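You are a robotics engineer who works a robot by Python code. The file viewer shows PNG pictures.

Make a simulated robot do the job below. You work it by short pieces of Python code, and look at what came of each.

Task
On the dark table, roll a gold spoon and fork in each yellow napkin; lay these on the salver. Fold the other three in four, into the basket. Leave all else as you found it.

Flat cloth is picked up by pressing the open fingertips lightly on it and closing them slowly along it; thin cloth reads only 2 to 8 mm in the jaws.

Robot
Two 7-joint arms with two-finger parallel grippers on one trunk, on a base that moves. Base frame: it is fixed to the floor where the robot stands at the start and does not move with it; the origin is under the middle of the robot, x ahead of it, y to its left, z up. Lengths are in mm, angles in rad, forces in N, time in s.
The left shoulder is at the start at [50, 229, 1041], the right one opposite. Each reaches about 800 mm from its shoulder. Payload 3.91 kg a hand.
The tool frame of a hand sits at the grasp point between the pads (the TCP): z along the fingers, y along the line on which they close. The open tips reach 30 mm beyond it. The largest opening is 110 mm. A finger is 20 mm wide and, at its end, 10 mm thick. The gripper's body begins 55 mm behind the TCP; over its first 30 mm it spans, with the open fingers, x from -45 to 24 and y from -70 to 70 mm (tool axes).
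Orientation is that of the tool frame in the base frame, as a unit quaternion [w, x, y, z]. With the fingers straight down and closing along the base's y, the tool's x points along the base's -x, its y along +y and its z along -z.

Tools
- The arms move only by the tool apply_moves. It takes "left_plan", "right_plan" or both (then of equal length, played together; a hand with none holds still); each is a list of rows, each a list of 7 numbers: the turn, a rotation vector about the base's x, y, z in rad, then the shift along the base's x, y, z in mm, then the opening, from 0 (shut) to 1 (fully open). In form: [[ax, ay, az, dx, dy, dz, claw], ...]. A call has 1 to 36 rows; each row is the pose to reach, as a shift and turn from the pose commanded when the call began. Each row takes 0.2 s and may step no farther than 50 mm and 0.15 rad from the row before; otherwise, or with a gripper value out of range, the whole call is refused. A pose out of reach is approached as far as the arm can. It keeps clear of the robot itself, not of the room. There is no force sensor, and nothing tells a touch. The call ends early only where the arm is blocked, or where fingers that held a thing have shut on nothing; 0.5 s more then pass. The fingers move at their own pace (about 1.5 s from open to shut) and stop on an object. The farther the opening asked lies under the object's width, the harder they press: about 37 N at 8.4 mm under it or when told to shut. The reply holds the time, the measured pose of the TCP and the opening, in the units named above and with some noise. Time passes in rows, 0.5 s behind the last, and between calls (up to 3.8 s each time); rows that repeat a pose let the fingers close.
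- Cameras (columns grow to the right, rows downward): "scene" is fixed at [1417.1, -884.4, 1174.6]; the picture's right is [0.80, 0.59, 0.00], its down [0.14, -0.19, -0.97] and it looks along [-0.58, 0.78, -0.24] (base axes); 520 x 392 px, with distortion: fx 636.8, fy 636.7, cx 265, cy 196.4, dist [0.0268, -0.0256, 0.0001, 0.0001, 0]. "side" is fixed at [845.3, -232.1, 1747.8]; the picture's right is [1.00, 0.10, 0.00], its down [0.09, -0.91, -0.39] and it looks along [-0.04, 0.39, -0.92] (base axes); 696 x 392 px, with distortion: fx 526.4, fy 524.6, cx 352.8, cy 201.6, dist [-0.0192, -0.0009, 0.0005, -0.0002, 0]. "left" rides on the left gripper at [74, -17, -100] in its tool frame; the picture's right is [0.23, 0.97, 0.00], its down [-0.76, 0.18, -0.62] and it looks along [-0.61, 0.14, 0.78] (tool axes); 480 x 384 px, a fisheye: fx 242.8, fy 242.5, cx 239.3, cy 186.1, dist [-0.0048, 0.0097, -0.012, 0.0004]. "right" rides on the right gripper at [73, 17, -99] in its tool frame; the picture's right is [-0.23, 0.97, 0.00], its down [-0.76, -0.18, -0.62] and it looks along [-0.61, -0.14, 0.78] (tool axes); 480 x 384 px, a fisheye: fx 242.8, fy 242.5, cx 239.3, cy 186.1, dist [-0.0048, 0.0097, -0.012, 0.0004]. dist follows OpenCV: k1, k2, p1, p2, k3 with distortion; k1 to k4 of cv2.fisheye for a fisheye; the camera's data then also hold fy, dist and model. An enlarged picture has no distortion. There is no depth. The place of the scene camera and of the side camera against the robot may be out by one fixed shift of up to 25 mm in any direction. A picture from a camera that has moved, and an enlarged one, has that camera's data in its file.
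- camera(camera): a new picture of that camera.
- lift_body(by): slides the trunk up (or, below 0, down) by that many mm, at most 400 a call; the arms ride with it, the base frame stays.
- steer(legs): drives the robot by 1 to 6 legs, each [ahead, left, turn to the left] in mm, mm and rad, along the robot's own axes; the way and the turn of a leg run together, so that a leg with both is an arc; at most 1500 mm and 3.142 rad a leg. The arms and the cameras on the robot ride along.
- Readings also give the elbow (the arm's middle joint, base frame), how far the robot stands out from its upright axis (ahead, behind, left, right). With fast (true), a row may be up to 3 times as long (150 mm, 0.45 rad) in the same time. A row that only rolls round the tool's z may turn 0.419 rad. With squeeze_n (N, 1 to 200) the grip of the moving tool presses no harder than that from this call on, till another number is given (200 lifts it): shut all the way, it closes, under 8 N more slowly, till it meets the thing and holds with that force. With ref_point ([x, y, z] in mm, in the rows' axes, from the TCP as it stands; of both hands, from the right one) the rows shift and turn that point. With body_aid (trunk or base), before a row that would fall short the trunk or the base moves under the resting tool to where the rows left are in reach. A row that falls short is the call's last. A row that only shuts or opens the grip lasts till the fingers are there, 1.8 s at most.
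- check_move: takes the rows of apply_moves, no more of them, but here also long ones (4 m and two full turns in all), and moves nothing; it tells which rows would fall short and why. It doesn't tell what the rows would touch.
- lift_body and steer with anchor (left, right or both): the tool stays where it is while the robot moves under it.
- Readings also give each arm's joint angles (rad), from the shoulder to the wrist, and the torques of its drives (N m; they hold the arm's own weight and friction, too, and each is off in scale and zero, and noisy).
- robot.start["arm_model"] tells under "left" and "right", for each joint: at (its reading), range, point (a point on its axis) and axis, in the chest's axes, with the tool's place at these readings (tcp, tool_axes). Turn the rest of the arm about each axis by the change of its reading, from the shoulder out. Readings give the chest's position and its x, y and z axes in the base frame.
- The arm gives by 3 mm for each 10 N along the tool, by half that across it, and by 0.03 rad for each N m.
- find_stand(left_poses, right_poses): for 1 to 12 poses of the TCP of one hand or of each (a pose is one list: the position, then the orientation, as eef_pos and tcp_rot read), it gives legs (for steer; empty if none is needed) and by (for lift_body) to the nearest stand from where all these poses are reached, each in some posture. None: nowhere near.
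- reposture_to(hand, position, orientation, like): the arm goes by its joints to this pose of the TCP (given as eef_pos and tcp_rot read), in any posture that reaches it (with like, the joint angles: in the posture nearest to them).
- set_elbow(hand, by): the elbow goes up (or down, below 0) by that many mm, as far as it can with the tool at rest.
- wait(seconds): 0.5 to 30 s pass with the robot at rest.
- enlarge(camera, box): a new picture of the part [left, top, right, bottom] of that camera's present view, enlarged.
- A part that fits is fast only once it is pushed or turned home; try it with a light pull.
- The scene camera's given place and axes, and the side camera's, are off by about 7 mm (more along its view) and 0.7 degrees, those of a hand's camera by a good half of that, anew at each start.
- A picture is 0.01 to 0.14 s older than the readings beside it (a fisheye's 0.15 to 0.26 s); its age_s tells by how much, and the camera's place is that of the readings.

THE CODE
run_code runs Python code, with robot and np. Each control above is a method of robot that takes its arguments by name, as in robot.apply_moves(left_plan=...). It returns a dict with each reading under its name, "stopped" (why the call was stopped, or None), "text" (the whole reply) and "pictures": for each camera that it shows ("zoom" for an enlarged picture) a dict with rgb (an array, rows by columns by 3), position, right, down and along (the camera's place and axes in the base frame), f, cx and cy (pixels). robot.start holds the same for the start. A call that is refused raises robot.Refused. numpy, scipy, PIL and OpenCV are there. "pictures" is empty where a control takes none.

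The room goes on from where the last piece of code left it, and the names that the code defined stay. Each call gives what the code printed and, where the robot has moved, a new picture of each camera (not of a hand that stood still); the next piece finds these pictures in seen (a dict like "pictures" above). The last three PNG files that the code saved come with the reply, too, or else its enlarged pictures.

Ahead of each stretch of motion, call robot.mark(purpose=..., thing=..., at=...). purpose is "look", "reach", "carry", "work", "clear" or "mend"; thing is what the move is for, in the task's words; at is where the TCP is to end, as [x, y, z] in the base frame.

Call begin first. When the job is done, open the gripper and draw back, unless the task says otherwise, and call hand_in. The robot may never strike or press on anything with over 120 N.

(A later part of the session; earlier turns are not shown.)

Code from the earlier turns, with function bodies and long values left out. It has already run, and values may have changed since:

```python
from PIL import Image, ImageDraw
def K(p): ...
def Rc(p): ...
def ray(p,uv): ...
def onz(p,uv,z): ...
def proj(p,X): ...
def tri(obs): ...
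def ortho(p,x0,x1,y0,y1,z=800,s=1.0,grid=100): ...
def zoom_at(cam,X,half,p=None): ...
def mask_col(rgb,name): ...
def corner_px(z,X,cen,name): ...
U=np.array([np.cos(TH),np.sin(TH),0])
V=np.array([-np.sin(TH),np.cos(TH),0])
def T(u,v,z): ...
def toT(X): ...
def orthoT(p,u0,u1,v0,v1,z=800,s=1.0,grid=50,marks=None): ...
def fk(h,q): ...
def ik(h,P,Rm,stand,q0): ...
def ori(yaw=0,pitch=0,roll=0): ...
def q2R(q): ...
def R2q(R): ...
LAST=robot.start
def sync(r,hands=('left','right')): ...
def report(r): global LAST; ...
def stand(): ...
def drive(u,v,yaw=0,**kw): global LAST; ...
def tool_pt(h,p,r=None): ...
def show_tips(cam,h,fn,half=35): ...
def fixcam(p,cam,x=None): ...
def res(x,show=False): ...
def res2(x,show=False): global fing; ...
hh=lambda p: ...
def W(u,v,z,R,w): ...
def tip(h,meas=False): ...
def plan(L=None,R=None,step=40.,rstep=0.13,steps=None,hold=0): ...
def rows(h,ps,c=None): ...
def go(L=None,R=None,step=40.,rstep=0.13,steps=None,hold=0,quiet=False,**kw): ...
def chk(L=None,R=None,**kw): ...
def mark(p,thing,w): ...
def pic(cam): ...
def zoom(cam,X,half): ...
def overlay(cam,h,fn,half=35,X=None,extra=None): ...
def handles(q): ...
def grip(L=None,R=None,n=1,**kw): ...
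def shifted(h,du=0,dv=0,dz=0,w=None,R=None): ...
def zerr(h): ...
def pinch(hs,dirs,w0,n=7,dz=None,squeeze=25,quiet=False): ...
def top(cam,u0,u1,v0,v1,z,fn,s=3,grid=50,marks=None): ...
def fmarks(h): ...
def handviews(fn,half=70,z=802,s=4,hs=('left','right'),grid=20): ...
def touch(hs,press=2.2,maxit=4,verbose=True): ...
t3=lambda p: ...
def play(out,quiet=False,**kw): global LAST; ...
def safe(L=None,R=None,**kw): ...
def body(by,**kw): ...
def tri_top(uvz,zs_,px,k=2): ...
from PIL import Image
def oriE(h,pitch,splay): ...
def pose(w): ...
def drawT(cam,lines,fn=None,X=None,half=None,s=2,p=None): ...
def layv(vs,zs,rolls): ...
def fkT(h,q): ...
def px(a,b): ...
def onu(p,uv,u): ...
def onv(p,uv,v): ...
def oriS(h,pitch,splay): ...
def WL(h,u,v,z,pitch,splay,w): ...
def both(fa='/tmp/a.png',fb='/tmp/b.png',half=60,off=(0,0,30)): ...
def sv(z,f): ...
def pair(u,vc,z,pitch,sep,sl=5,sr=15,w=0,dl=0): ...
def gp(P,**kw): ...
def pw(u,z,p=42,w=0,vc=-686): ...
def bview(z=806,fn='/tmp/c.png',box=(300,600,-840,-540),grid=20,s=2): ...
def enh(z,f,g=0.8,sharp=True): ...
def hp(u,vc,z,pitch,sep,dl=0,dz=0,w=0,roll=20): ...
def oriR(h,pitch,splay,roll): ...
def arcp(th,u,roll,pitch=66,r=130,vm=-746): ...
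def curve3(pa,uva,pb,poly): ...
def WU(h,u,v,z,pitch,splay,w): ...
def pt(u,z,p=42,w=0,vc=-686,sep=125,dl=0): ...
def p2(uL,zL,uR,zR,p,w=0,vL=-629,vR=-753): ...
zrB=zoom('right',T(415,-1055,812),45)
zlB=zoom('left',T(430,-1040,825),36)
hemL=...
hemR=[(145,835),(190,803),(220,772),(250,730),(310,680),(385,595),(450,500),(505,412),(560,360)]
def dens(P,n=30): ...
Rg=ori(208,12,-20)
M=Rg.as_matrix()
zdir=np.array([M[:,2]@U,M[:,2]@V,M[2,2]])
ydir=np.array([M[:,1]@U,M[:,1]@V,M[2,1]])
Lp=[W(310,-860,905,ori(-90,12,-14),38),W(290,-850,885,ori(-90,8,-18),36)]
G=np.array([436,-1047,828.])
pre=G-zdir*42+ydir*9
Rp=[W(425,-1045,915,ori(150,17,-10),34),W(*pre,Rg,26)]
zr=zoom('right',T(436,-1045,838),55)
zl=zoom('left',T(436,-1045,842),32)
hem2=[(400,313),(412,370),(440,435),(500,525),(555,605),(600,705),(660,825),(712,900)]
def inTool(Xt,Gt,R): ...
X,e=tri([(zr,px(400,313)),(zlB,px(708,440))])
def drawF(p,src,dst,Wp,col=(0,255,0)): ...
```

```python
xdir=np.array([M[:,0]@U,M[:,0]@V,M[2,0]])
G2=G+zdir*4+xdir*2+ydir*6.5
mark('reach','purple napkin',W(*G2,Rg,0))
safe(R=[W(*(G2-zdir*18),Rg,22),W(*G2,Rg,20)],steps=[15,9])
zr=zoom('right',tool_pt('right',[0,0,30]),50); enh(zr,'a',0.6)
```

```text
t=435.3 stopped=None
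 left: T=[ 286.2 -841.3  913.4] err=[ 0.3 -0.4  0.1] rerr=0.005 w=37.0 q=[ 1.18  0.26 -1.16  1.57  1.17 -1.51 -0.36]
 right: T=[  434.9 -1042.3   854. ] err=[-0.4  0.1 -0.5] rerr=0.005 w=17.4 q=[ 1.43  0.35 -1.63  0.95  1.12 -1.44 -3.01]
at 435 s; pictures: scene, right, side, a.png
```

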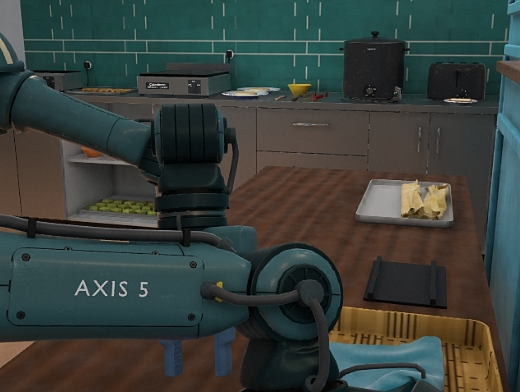

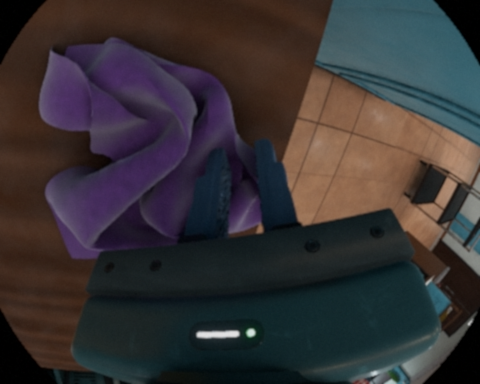

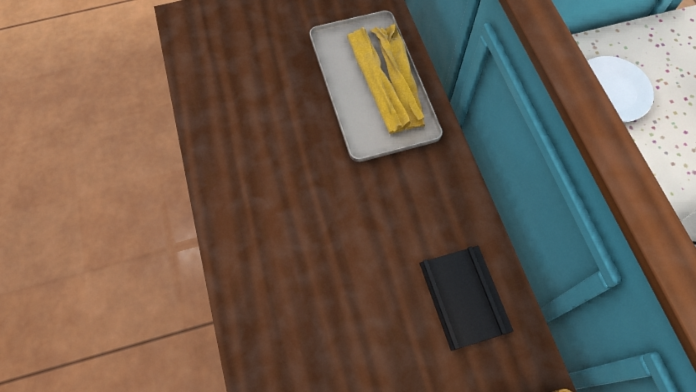

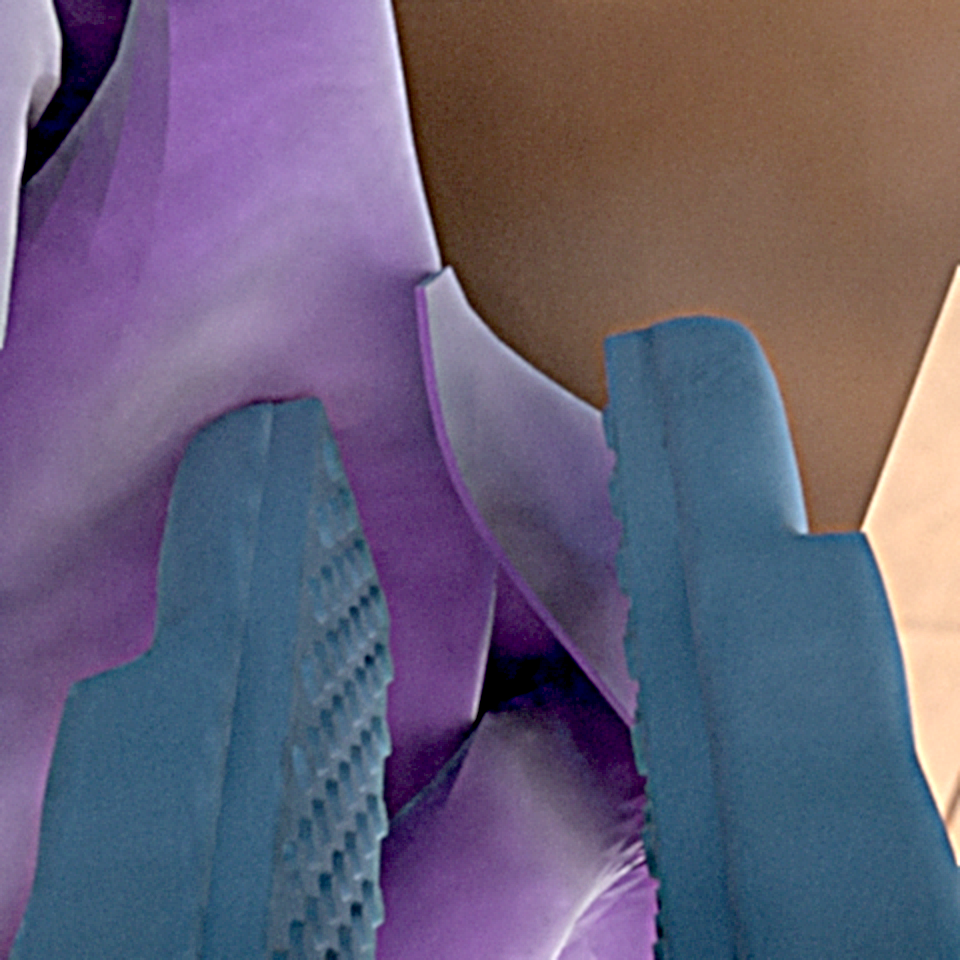

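```python
hem3=np.array([[452.8,-1033.7,828.6],[446.7,-1037.9,829.2],[441.8,-1040.9,831.9],[435.6,-1046.7,837.7],[429.6,-1052.8,841.1],[421.4,-1058.5,844.9]])
enh(zr,'a',0.6); im=Image.open('/tmp/a.png').convert('RGB'); d=ImageDraw.Draw(im)
P=(proj(zr,[T(*q) for q in hem3])+.5)*2; d.line([tuple(x) for x in P],fill=(0,255,0))
for p in P: d.ellipse([p[0]-3,p[1]-3,p[0]+3,p[1]+3],outline=(0,255,0))
P=(proj(zr,[T(*q) for q in [(451.9,-1043.6,819.3),(428.8,-1056.8,817.6),(419.8,-1058.1,817.9)]])+.5)*2; d.line([tuple(x) for x in P],fill=(255,255,0))
P=(proj(zr,[T(418.4,-1053.1,829.9)])+.5)*2; d.ellipse([P[0,0]-3,P[0,1]-3,P[0,0]+3,P[0,1]+3],outline=(255,0,0))
im.save('/tmp/a.png')
zl=zoom('left',T(436,-1045,835),40); enh(zl,'b',0.6)
```

```text
at 435 s; pictures: a.png, b.png
```

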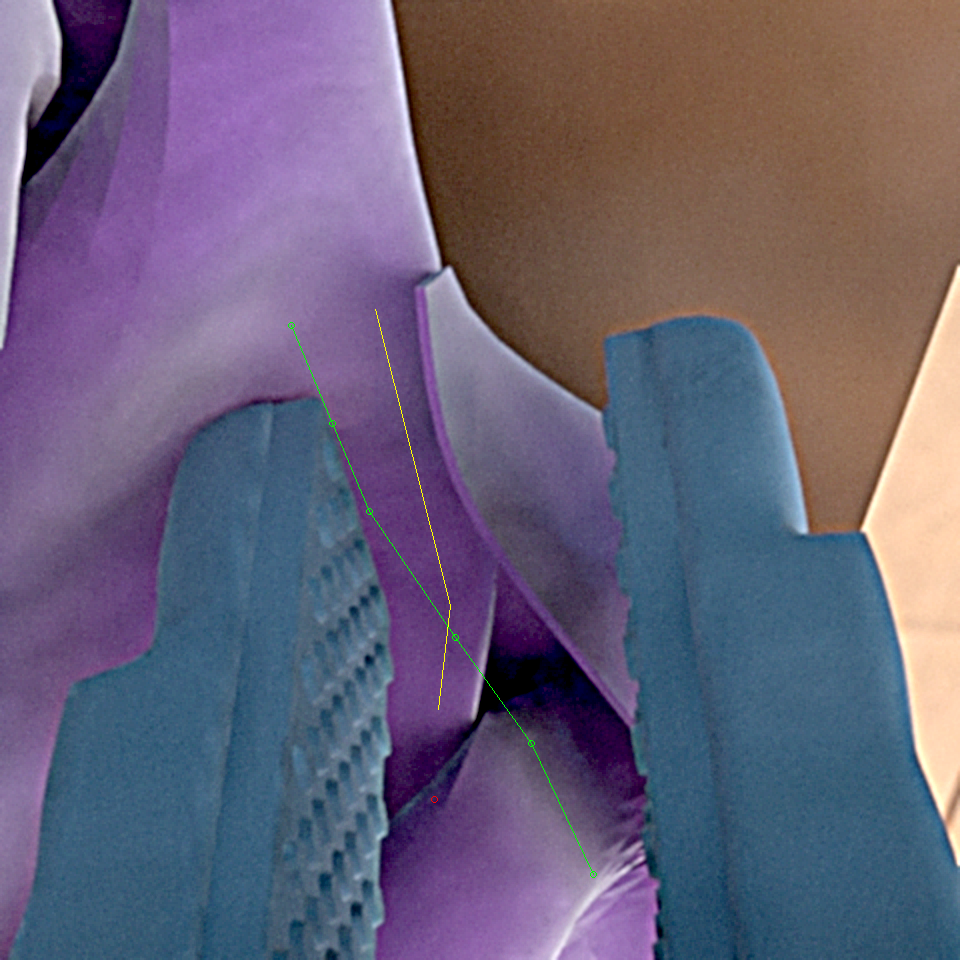

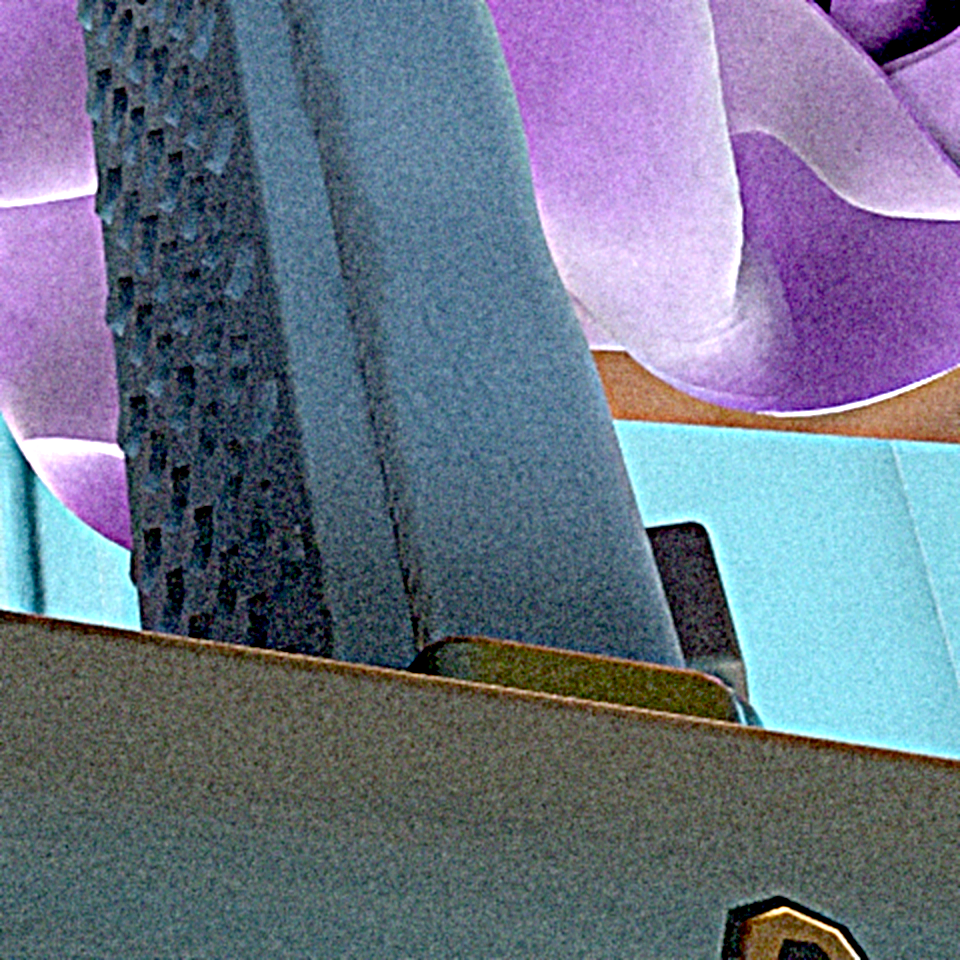

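```python
G3=G2-zdir*1.5-ydir*1
mark('reach','purple napkin',W(*G3,Rg,0))
go(R=[W(*G3,Rg,0)],steps=[5],hold=2,squeeze_n=30)
zr0=zoom('right',tool_pt('right',[0,0,30]),50); enh(zr0,'a',0.6)
if LAST['right_grip_width']>0.5:
    w=W(425,-1062,872,ori(185,12,-10),0)
    mark('carry','purple napkin',w)
    safe(R=[W(*(G3-zdir*14),Rg,0),w],steps=[10,18])
    zr=zoom('right',tool_pt('right',[0,0,40]),90); enh(zr,'b',0.6)
```

```text
t=437.5 stopped=None
 left: T=[ 286.2 -841.3  913.4] err=[ 0.3 -0.4  0.1] rerr=0.005 w=37.0 q=[ 1.18  0.26 -1.16  1.57  1.17 -1.51 -0.36]
 right: T=[  434.5 -1041.5   854.9] err=[-0.  -0.3 -0.6] rerr=0.004 w=1.8 q=[ 1.43  0.35 -1.63  0.95  1.12 -1.44 -3.  ]
t=439.3 stopped=None
 left: T=[ 286.1 -841.2  913.3] err=[ 0.2 -0.4  0. ] rerr=0.005 w=37.0 q=[ 1.18  0.26 -1.16  1.57  1.17 -1.51 -0.36]
 right: T=[  418.2 -1056.8   900.9] err=[-0.6  0.1  0. ] rerr=0.004 w=1.8 q=[ 1.45  0.53 -1.48  1.14  1.2  -1.48 -2.63]
at 440 s; pictures: scene, right, side, a.png, b.png
```

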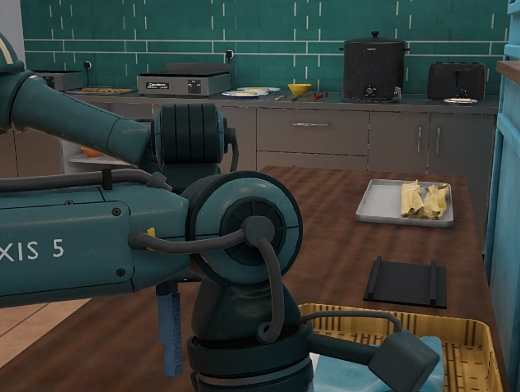

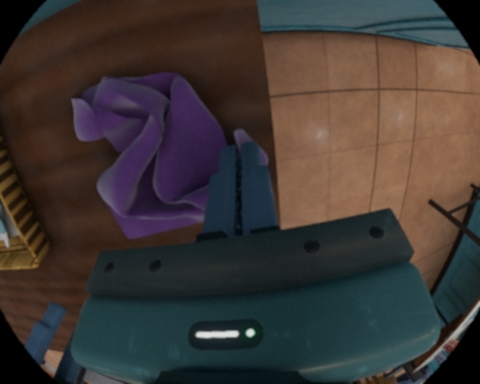

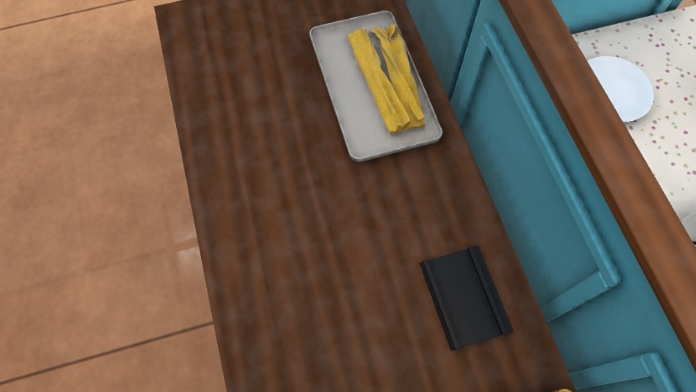

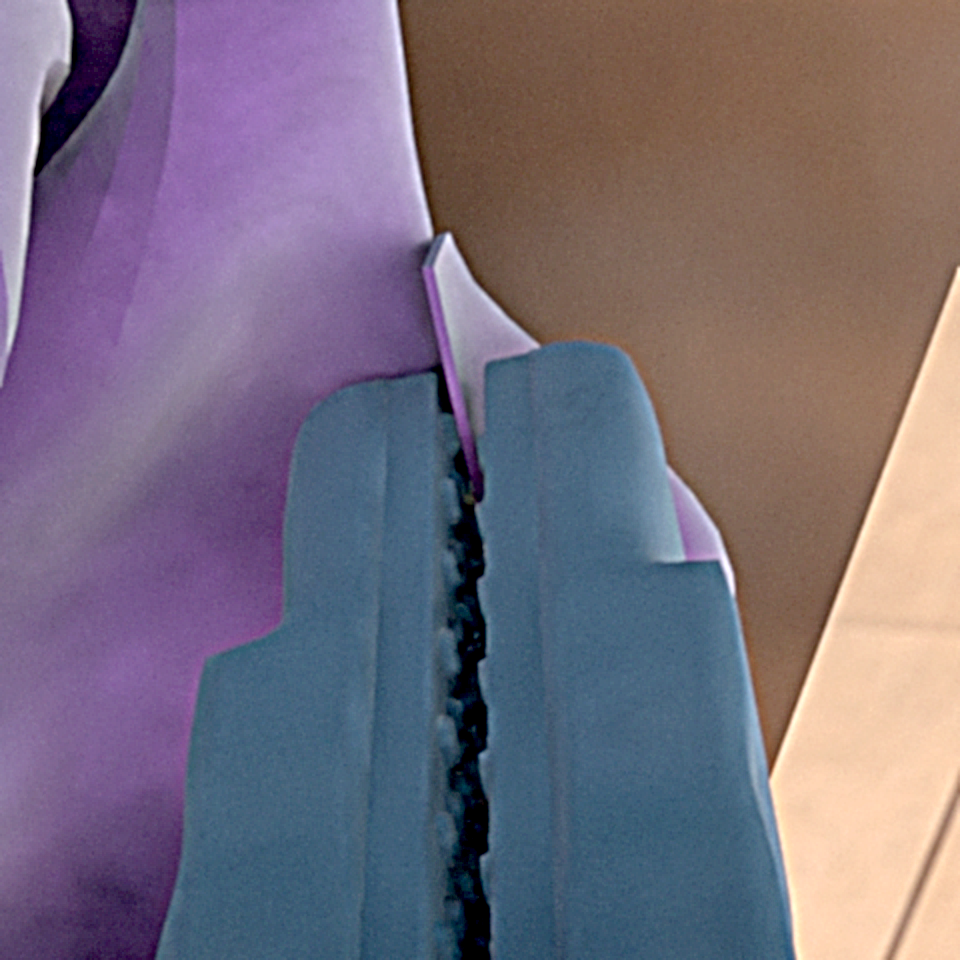

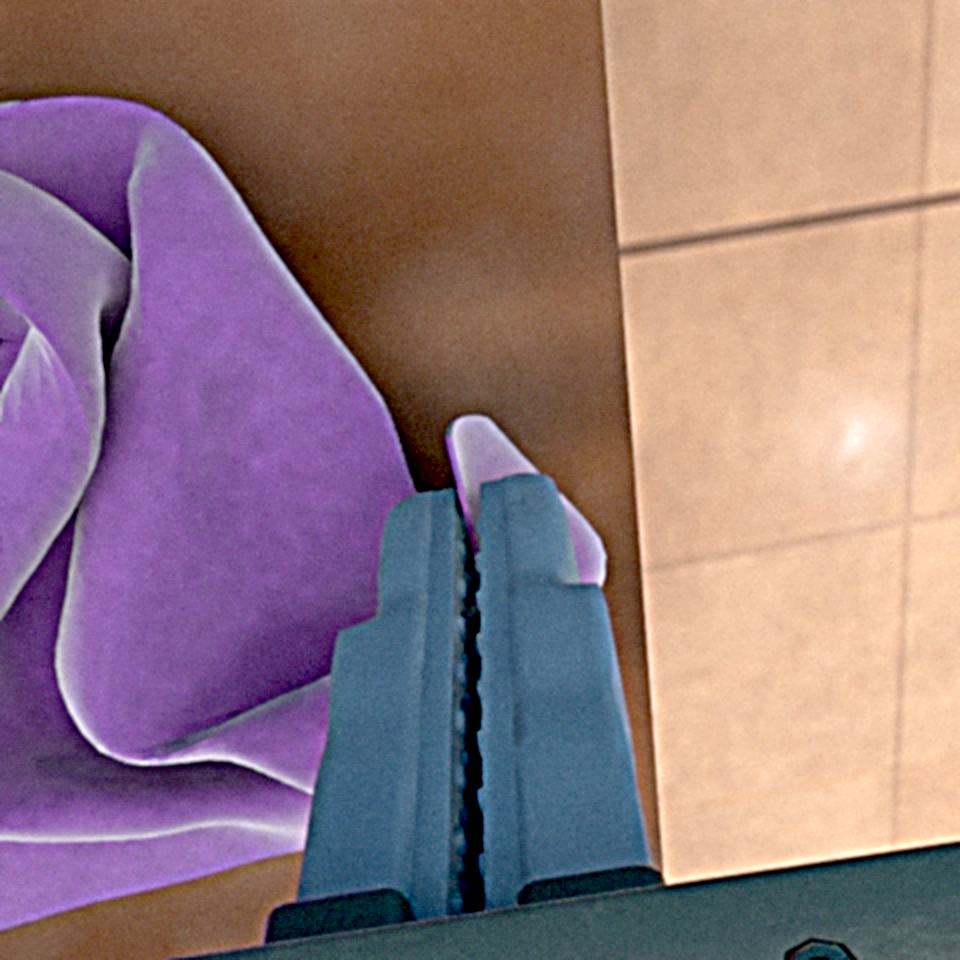

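```python
RLq=ori(-90,0,-20)
Lp=[W(325,-895,862,ori(-90,4,-19),35),W(355,-938,822,RLq,34)]
Rp=[W(415,-1078,882,ori(160,14,-2),0),W(405,-1092,888,ori(130,15,6),0)]
chk(L=Lp+[W(355,-942,804,RLq,34),W(372,-942,804,RLq,0)],R=Rp+[Rp[-1]]*2)
```

```text
12 rows: every row is in reach
at 444 s; pictures: scene, side
```

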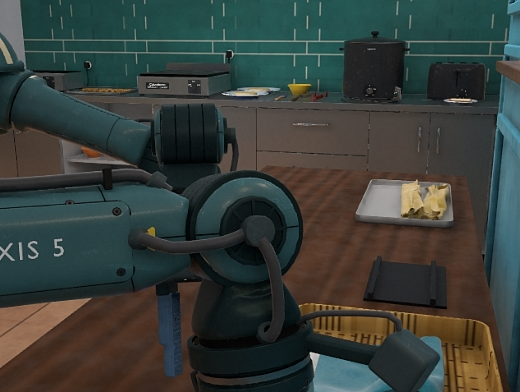

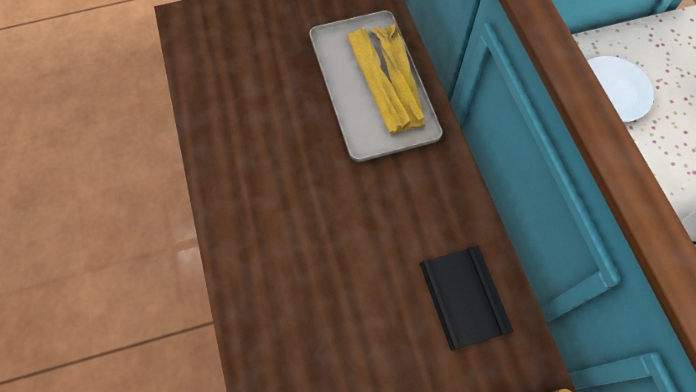

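```python
mark('reach','purple napkin',W(355,-942,804,RLq,34))
safe(L=Lp,R=Rp,step=25)
handviews('/tmp/a.png',hs=('left',),half=70,s=6)
zl=zoom('left',T(360,-945,805),110); enh(zl,'b',0.6)
```

```text
t=446.0 stopped=None
 left: T=[ 354.8 -928.3  850.5] err=[-0.2 -0.5  0.3] rerr=0.002 w=33.9 q=[ 1.23 -0.18 -1.15  0.7   1.23 -1.35 -0.79]
 right: T=[  397.3 -1094.2   916.3] err=[ 0.1  0.8 -0.5] rerr=0.005 w=1.8 q=[ 1.33  0.76 -1.26  1.31  1.34 -1.38 -1.75]
at 446 s; pictures: scene, right, left, side, a.png, b.png
```

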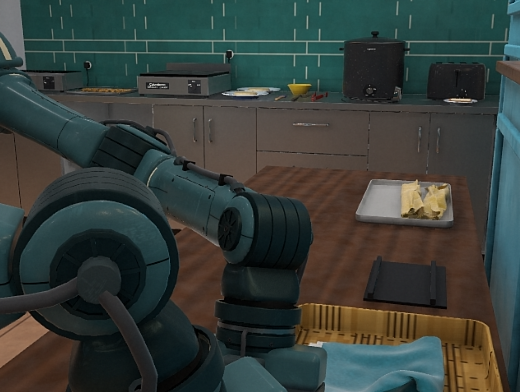

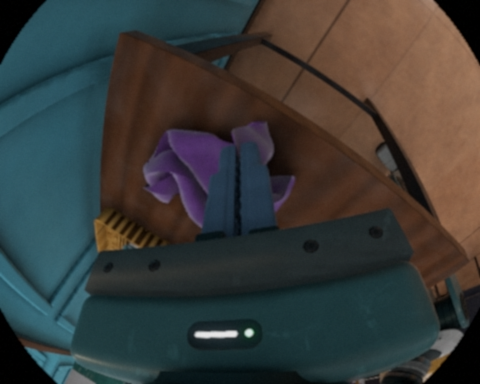

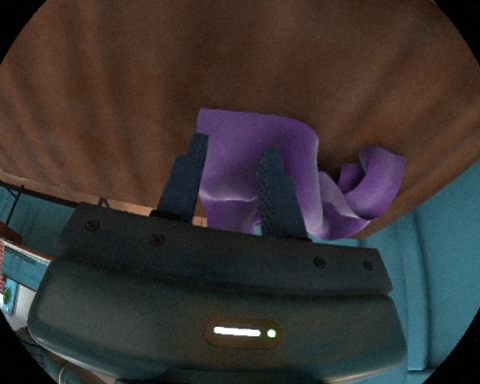

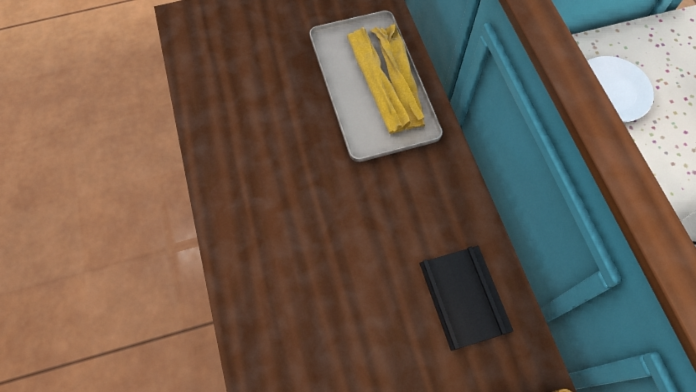

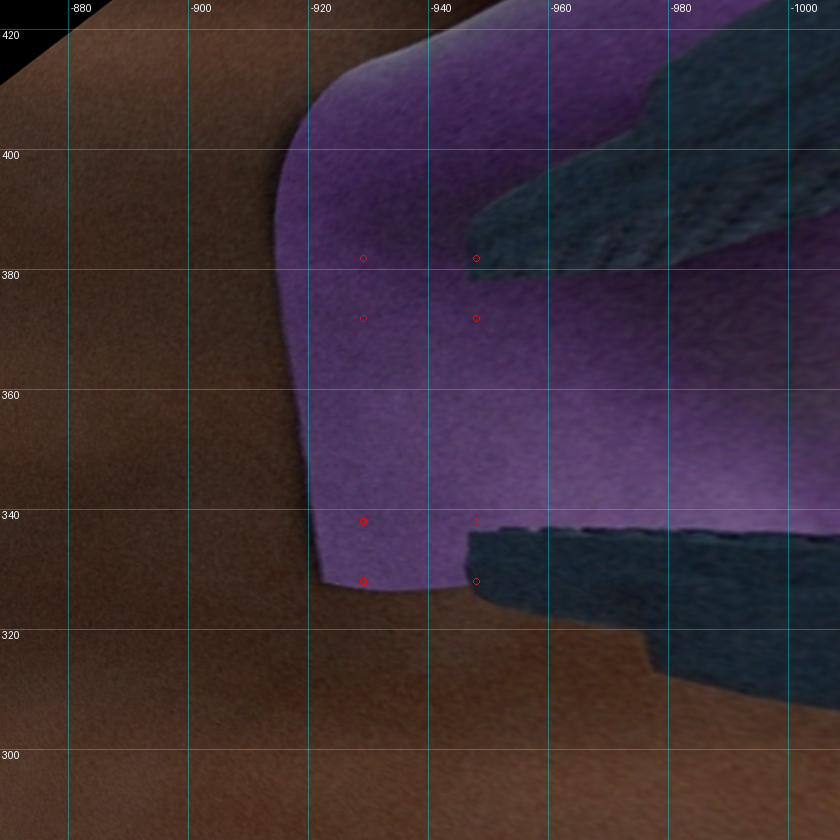

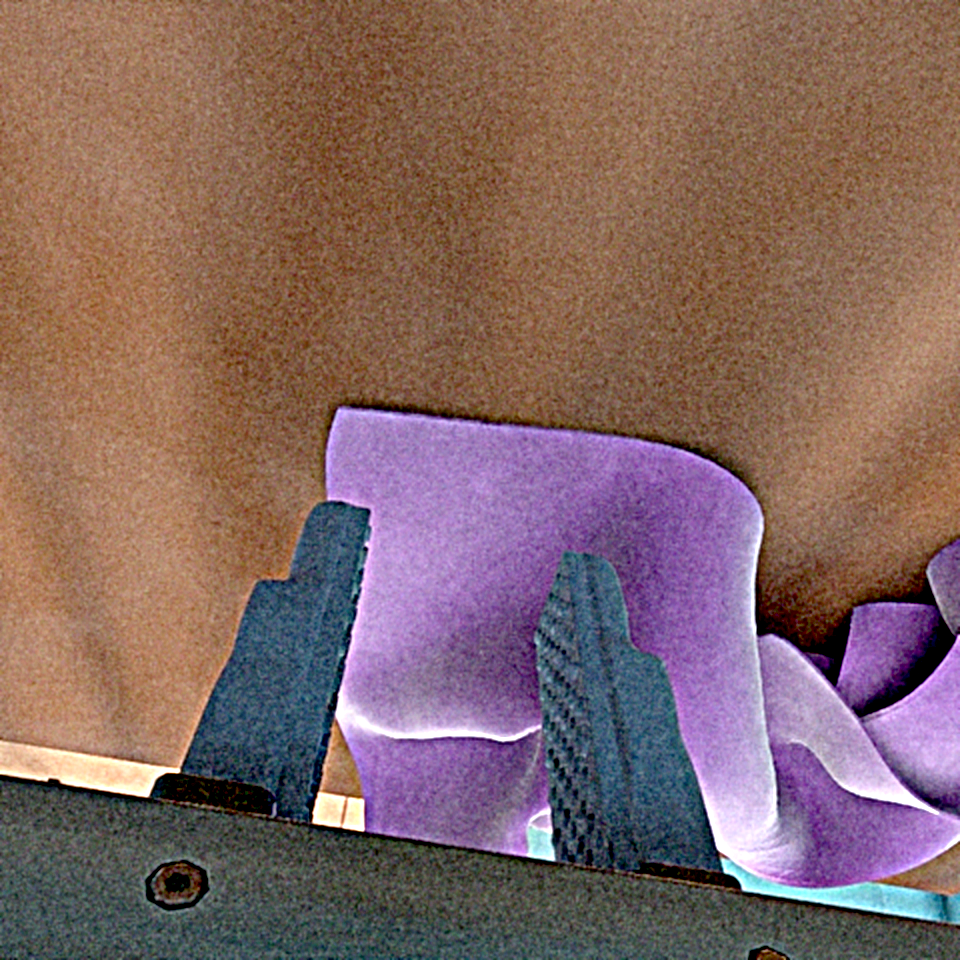

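```python
go(L=[W(356,-940,803,RLq,36)],step=8,hold=1)
touch(['left'])
pinch(['left'],{'left':(1,0)},36)
zl=zoom('left',tool_pt('left',[0,0,28]),60); enh(zl,'a',0.6)
```

```text
t=447.1 stopped=None
 left: T=[ 356.5 -930.9  834.3] err=[ 0.5 -1.1  3.1] rerr=0.007 w=33.9 q=[ 1.21 -0.22 -1.15  0.63  1.23 -1.31 -0.83]
 right: T=[  396.3 -1094.7   916.9] err=[-0.9  0.3  0.1] rerr=0.006 w=1.8 q=[ 1.33  0.77 -1.26  1.31  1.34 -1.39 -1.75]
zerr {'left': 3.1} {'left': 806.1}
t=449.8 stopped=None
 left: T=[ 372.2 -931.1  834.2] err=[ 0.2 -1.4  3. ] rerr=0.003 w=2.1 q=[ 1.26 -0.31 -1.12  0.39  1.25 -1.28 -0.96]
 right: T=[  396.5 -1094.9   916.7] err=[-0.7  0.2 -0.1] rerr=0.006 w=1.8 q=[ 1.33  0.77 -1.26  1.31  1.34 -1.39 -1.75]
at 450 s; pictures: scene, left, side, a.png
```

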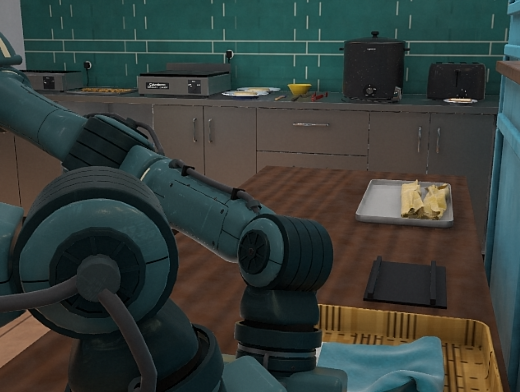

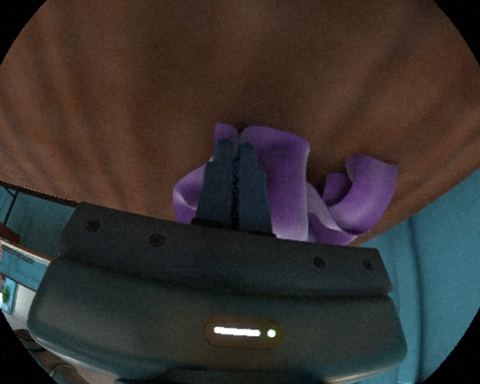

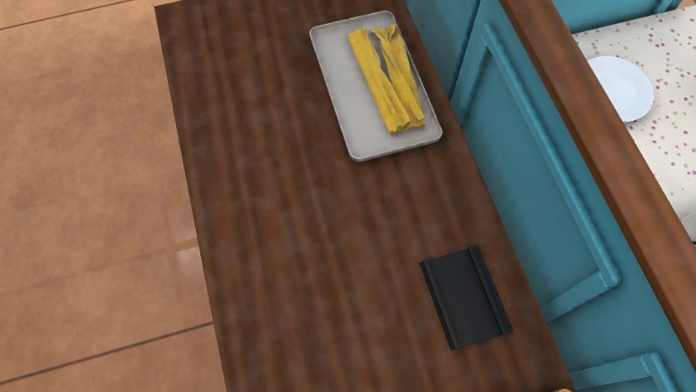

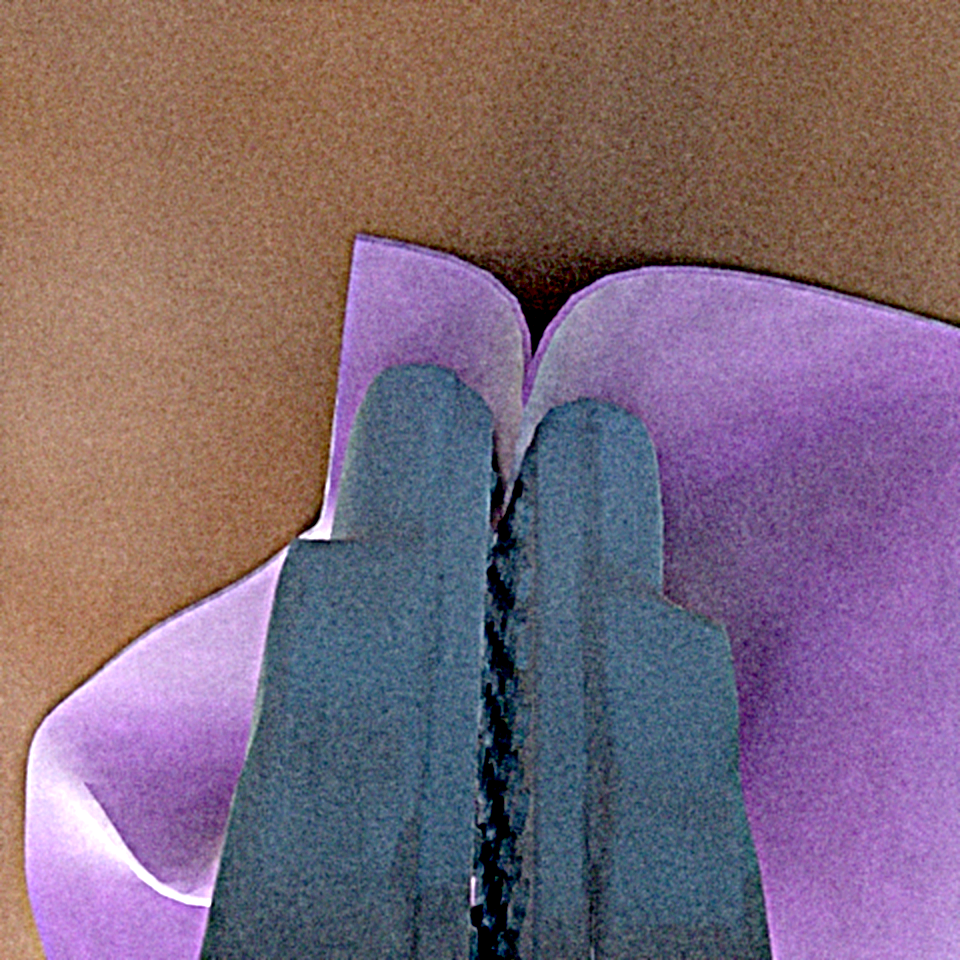

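```python
print(LAST['trunk travel left (down, up)'])
Lp=[W(370,-938,830,ori(-90,2,-20),0),W(360,-925,900,ori(-100,10,-21),0),W(345,-908,990,ori(-118,20,-23),0),W(335,-900,1072,ori(-135,24,-26),0)]
Rp=[W(400,-1095,905,ori(120,16,6),0),W(355,-1105,960,ori(95,24,6),0),W(255,-1105,1040,ori(68,34,5),0),W(170,-1065,1108,ori(45,42,5),0)]
for a,b in zip(Lp,Rp): print(np.linalg.norm(a[0]+a[1].apply([0,0,30])-b[0]-b[1].apply([0,0,30])).round())
r=chk(L=Lp,R=Rp)
```

```text
[-344.0, 159.0]
177.0
190.0
222.0
236.0
12 rows: every row is in reach
at 450 s; pictures: scene, side
```

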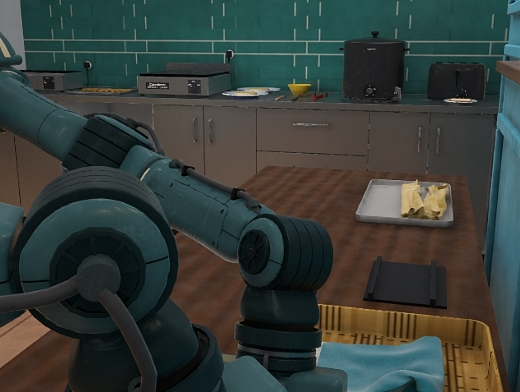

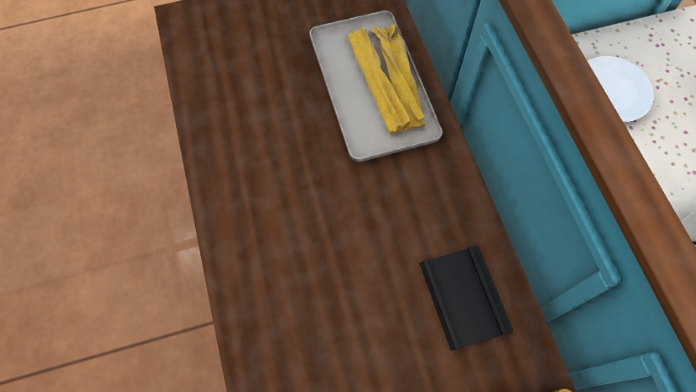

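```python
Rp[-1]=W(176,-1059,1108,ori(45,42,5),0); Rp[2]=W(260,-1100,1040,ori(68,34,5),0)
mark('carry','purple napkin',Rp[-1])
safe(L=Lp,R=Rp,steps=[15,25,28,28],hold=2)
zl=zoom('left',T(260,-975,950),150); enh(zl,'a',0.6)
zr=zoom('right',T(250,-985,950),150); enh(zr,'b',0.6)
```

```text
t=453.5 stopped=None
 left: T=[ 322.7 -889.2 1096.7] err=[-0.1 -1.2  0.1] rerr=0.005 w=2.1 q=[ 1.54  0.14 -1.11  1.48  1.2  -1.49 -1.  ]
 right: T=[  155.5 -1060.5  1129.8] err=[-0.4  0.4 -0.4] rerr=0.004 w=1.8 q=[ 1.56  1.27 -0.84  2.48  1.48 -1.68  0.4 ]
at 454 s; pictures: scene, right, left, side, a.png, b.png
```

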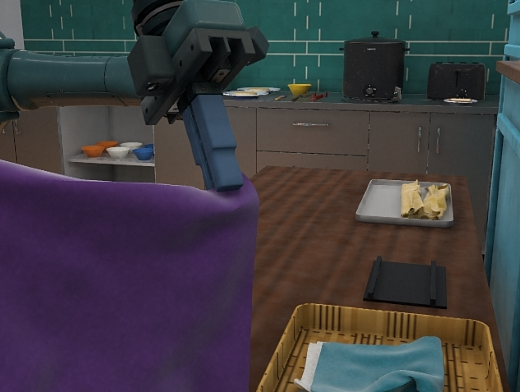

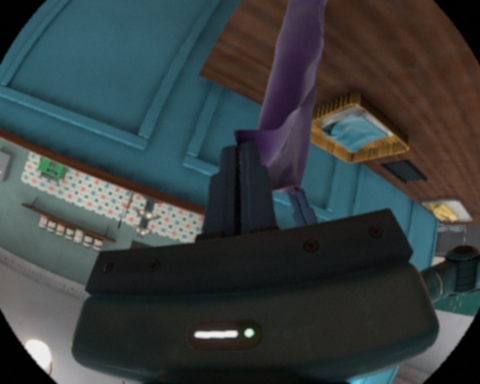

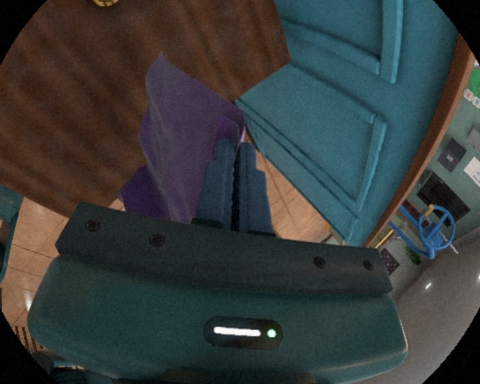

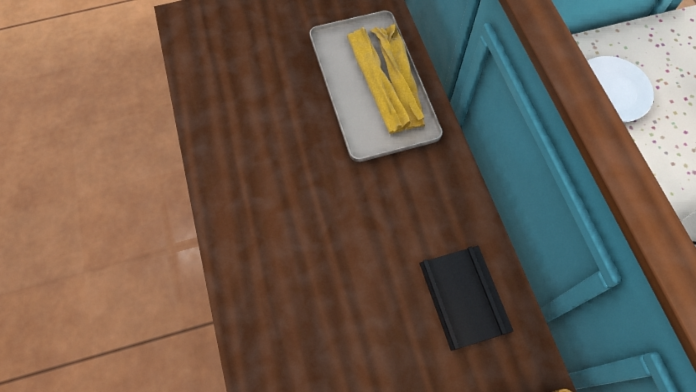

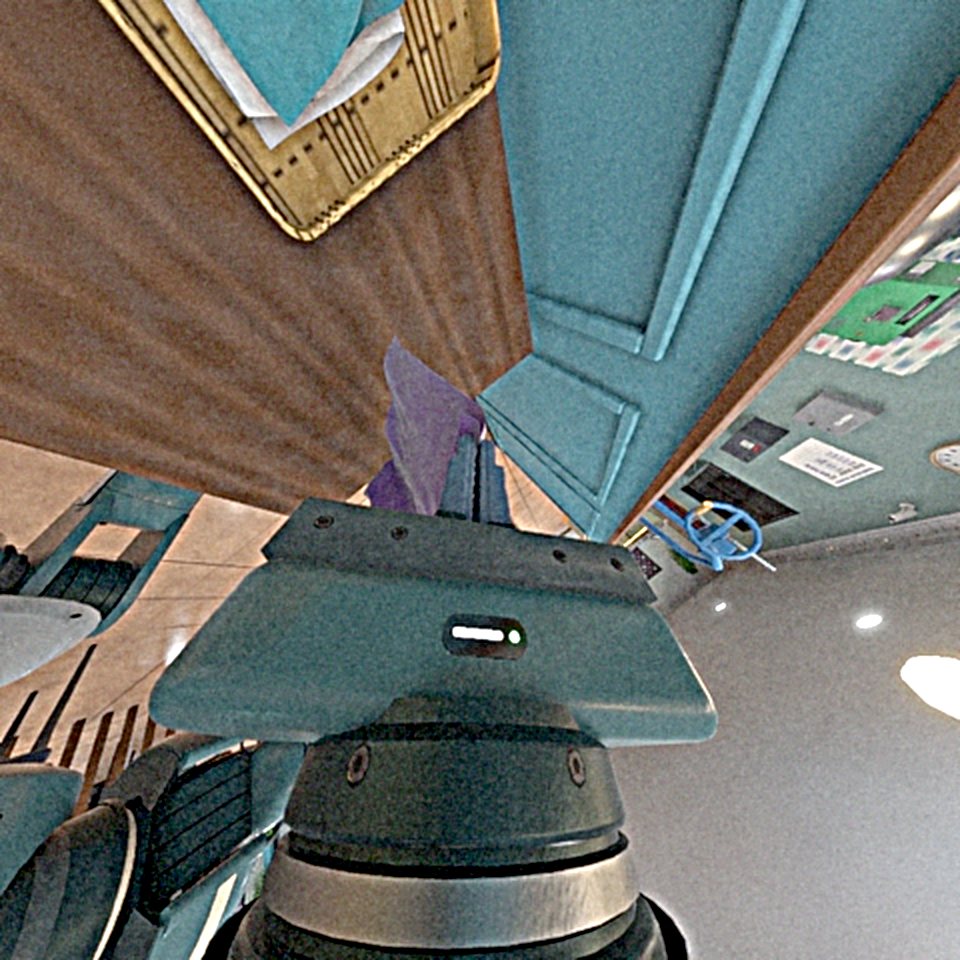

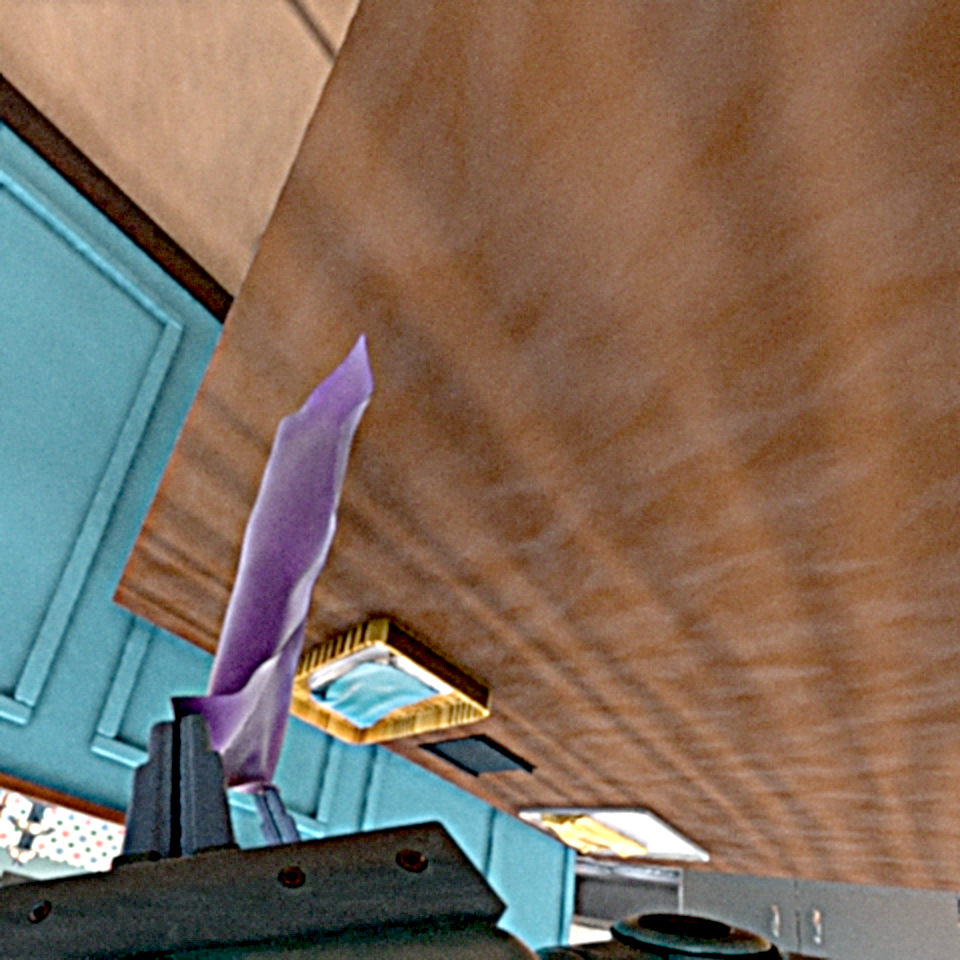

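```python
zl=zoom('left',T(280,-950,830),90); enh(zl,'a',0.6)
zr=zoom('right',T(200,-1030,850),70); enh(zr,'b',0.6)
zq=zoom('right',tool_pt('right',[0,0,40]),60); enh(zq,'c',0.6)
```

```text
at 458 s; pictures: a.png, b.png, c.png
```

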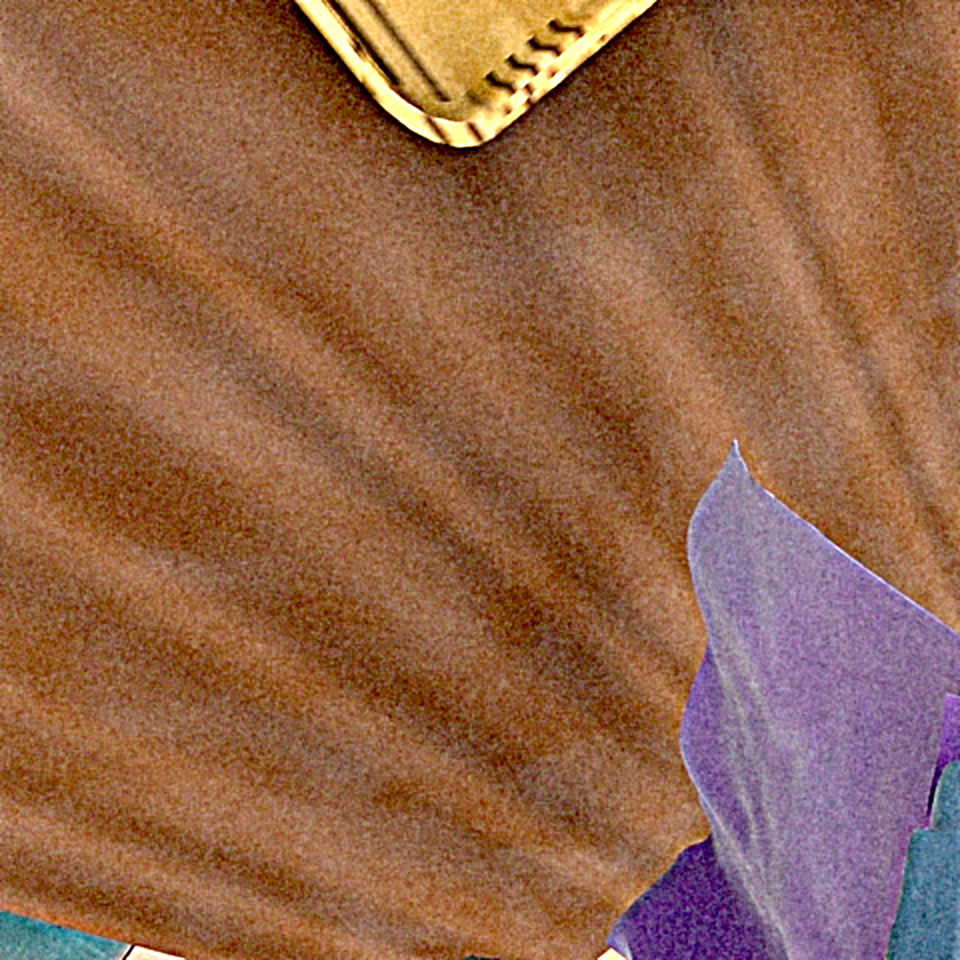

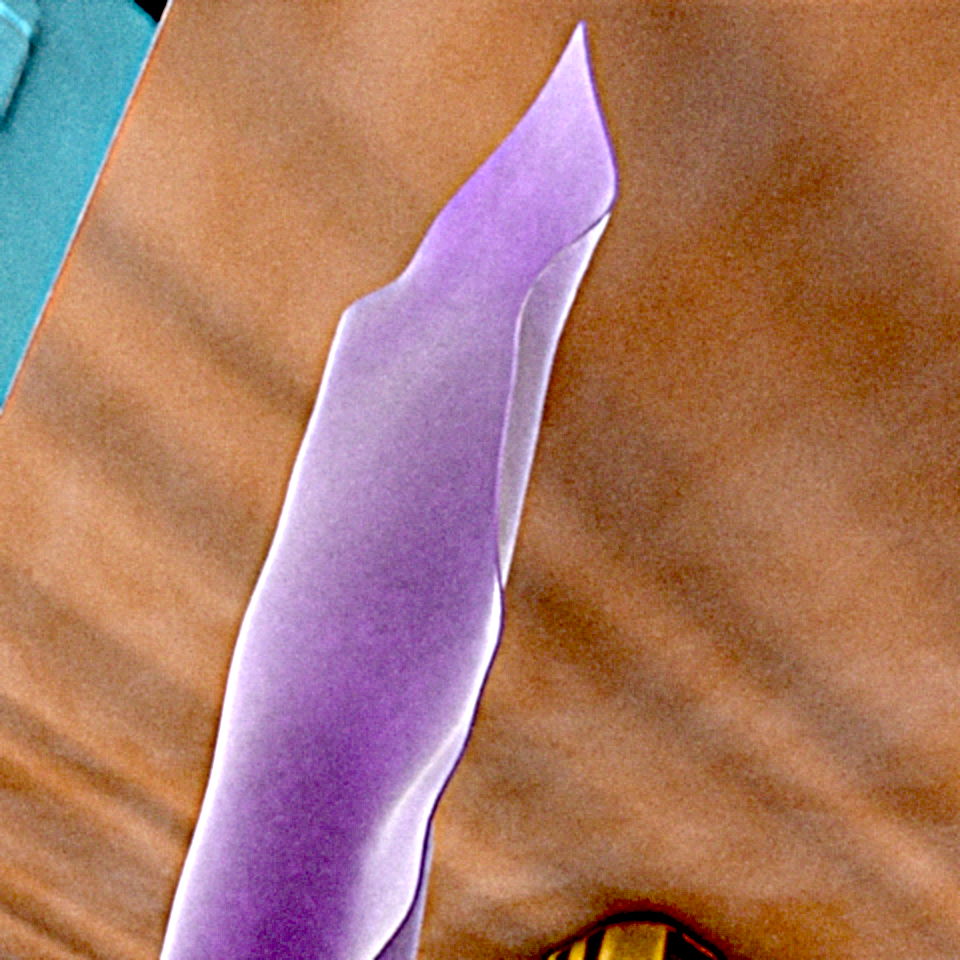

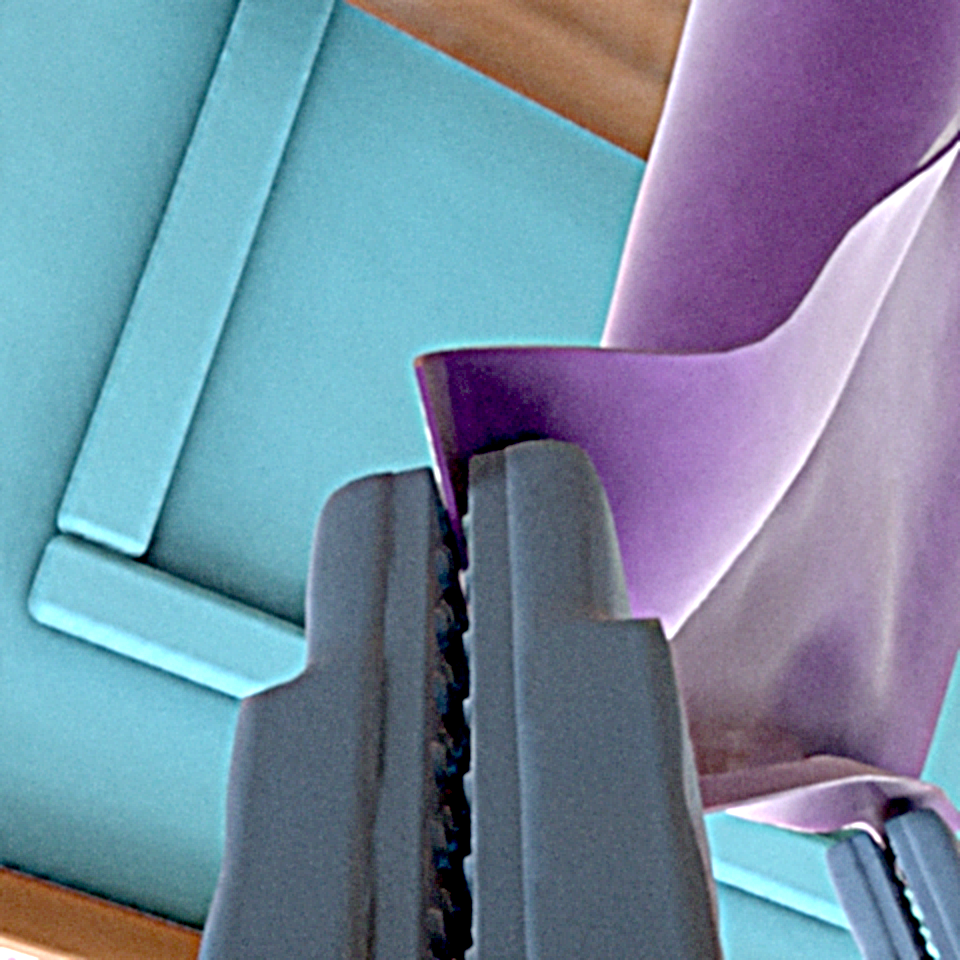

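```python
X,e=tri([(zl,px(608,945)),(zr,px(582,20))]); print('B',toT(X).round(1),e)
print([toT(onz(zl,px(735,440),z)).round(1) for z in (810,820,830,840)])
print(tip('left'),tip('right'),stand())
def xp(v,z,un=3,sep=242,rl=0,rr=25,pl=12,pr=10,dz=-37,w=0,dvl=0):
    return W(un+sep,v+dvl,z+dz,ori(-180,pl,rl),w),W(un,v,z,ori(0,pr,rr),w)
for P in ([xp(-850,1105,rl=-25,rr=32)],[xp(-560,945,rl=-8,rr=30)],[xp(-680,812,rl=0,rr=28,dz=5)]):
    r=robot.find_stand(left_poses=[pose(P[0][0])],right_poses=[pose(P[0][1])]); print(r['text'][:300])
```

```text
B [  149.3 -1037.5   868.7] [2.14 2.14]
[array([ 361.3, -912.5,  810. ]), array([ 360.3, -908.8,  820. ]), array([ 359.2, -905.1,  830. ]), array([ 358.1, -901.4,  840. ])]
[ 335. -900. 1072.] [  176. -1059.  1108.] (array([-196.9 , -808.36]), np.float64(-0.13486847561006235))
legs: [[-75.0, 0.0, 0.0]]
by: 0.0
legs: [[0.0, 0.0, 0.262]]
by: 0.0
legs: [[-75.0, 0.0, 0.0]]
by: 0.0
at 458 s; pictures: scene, side
```

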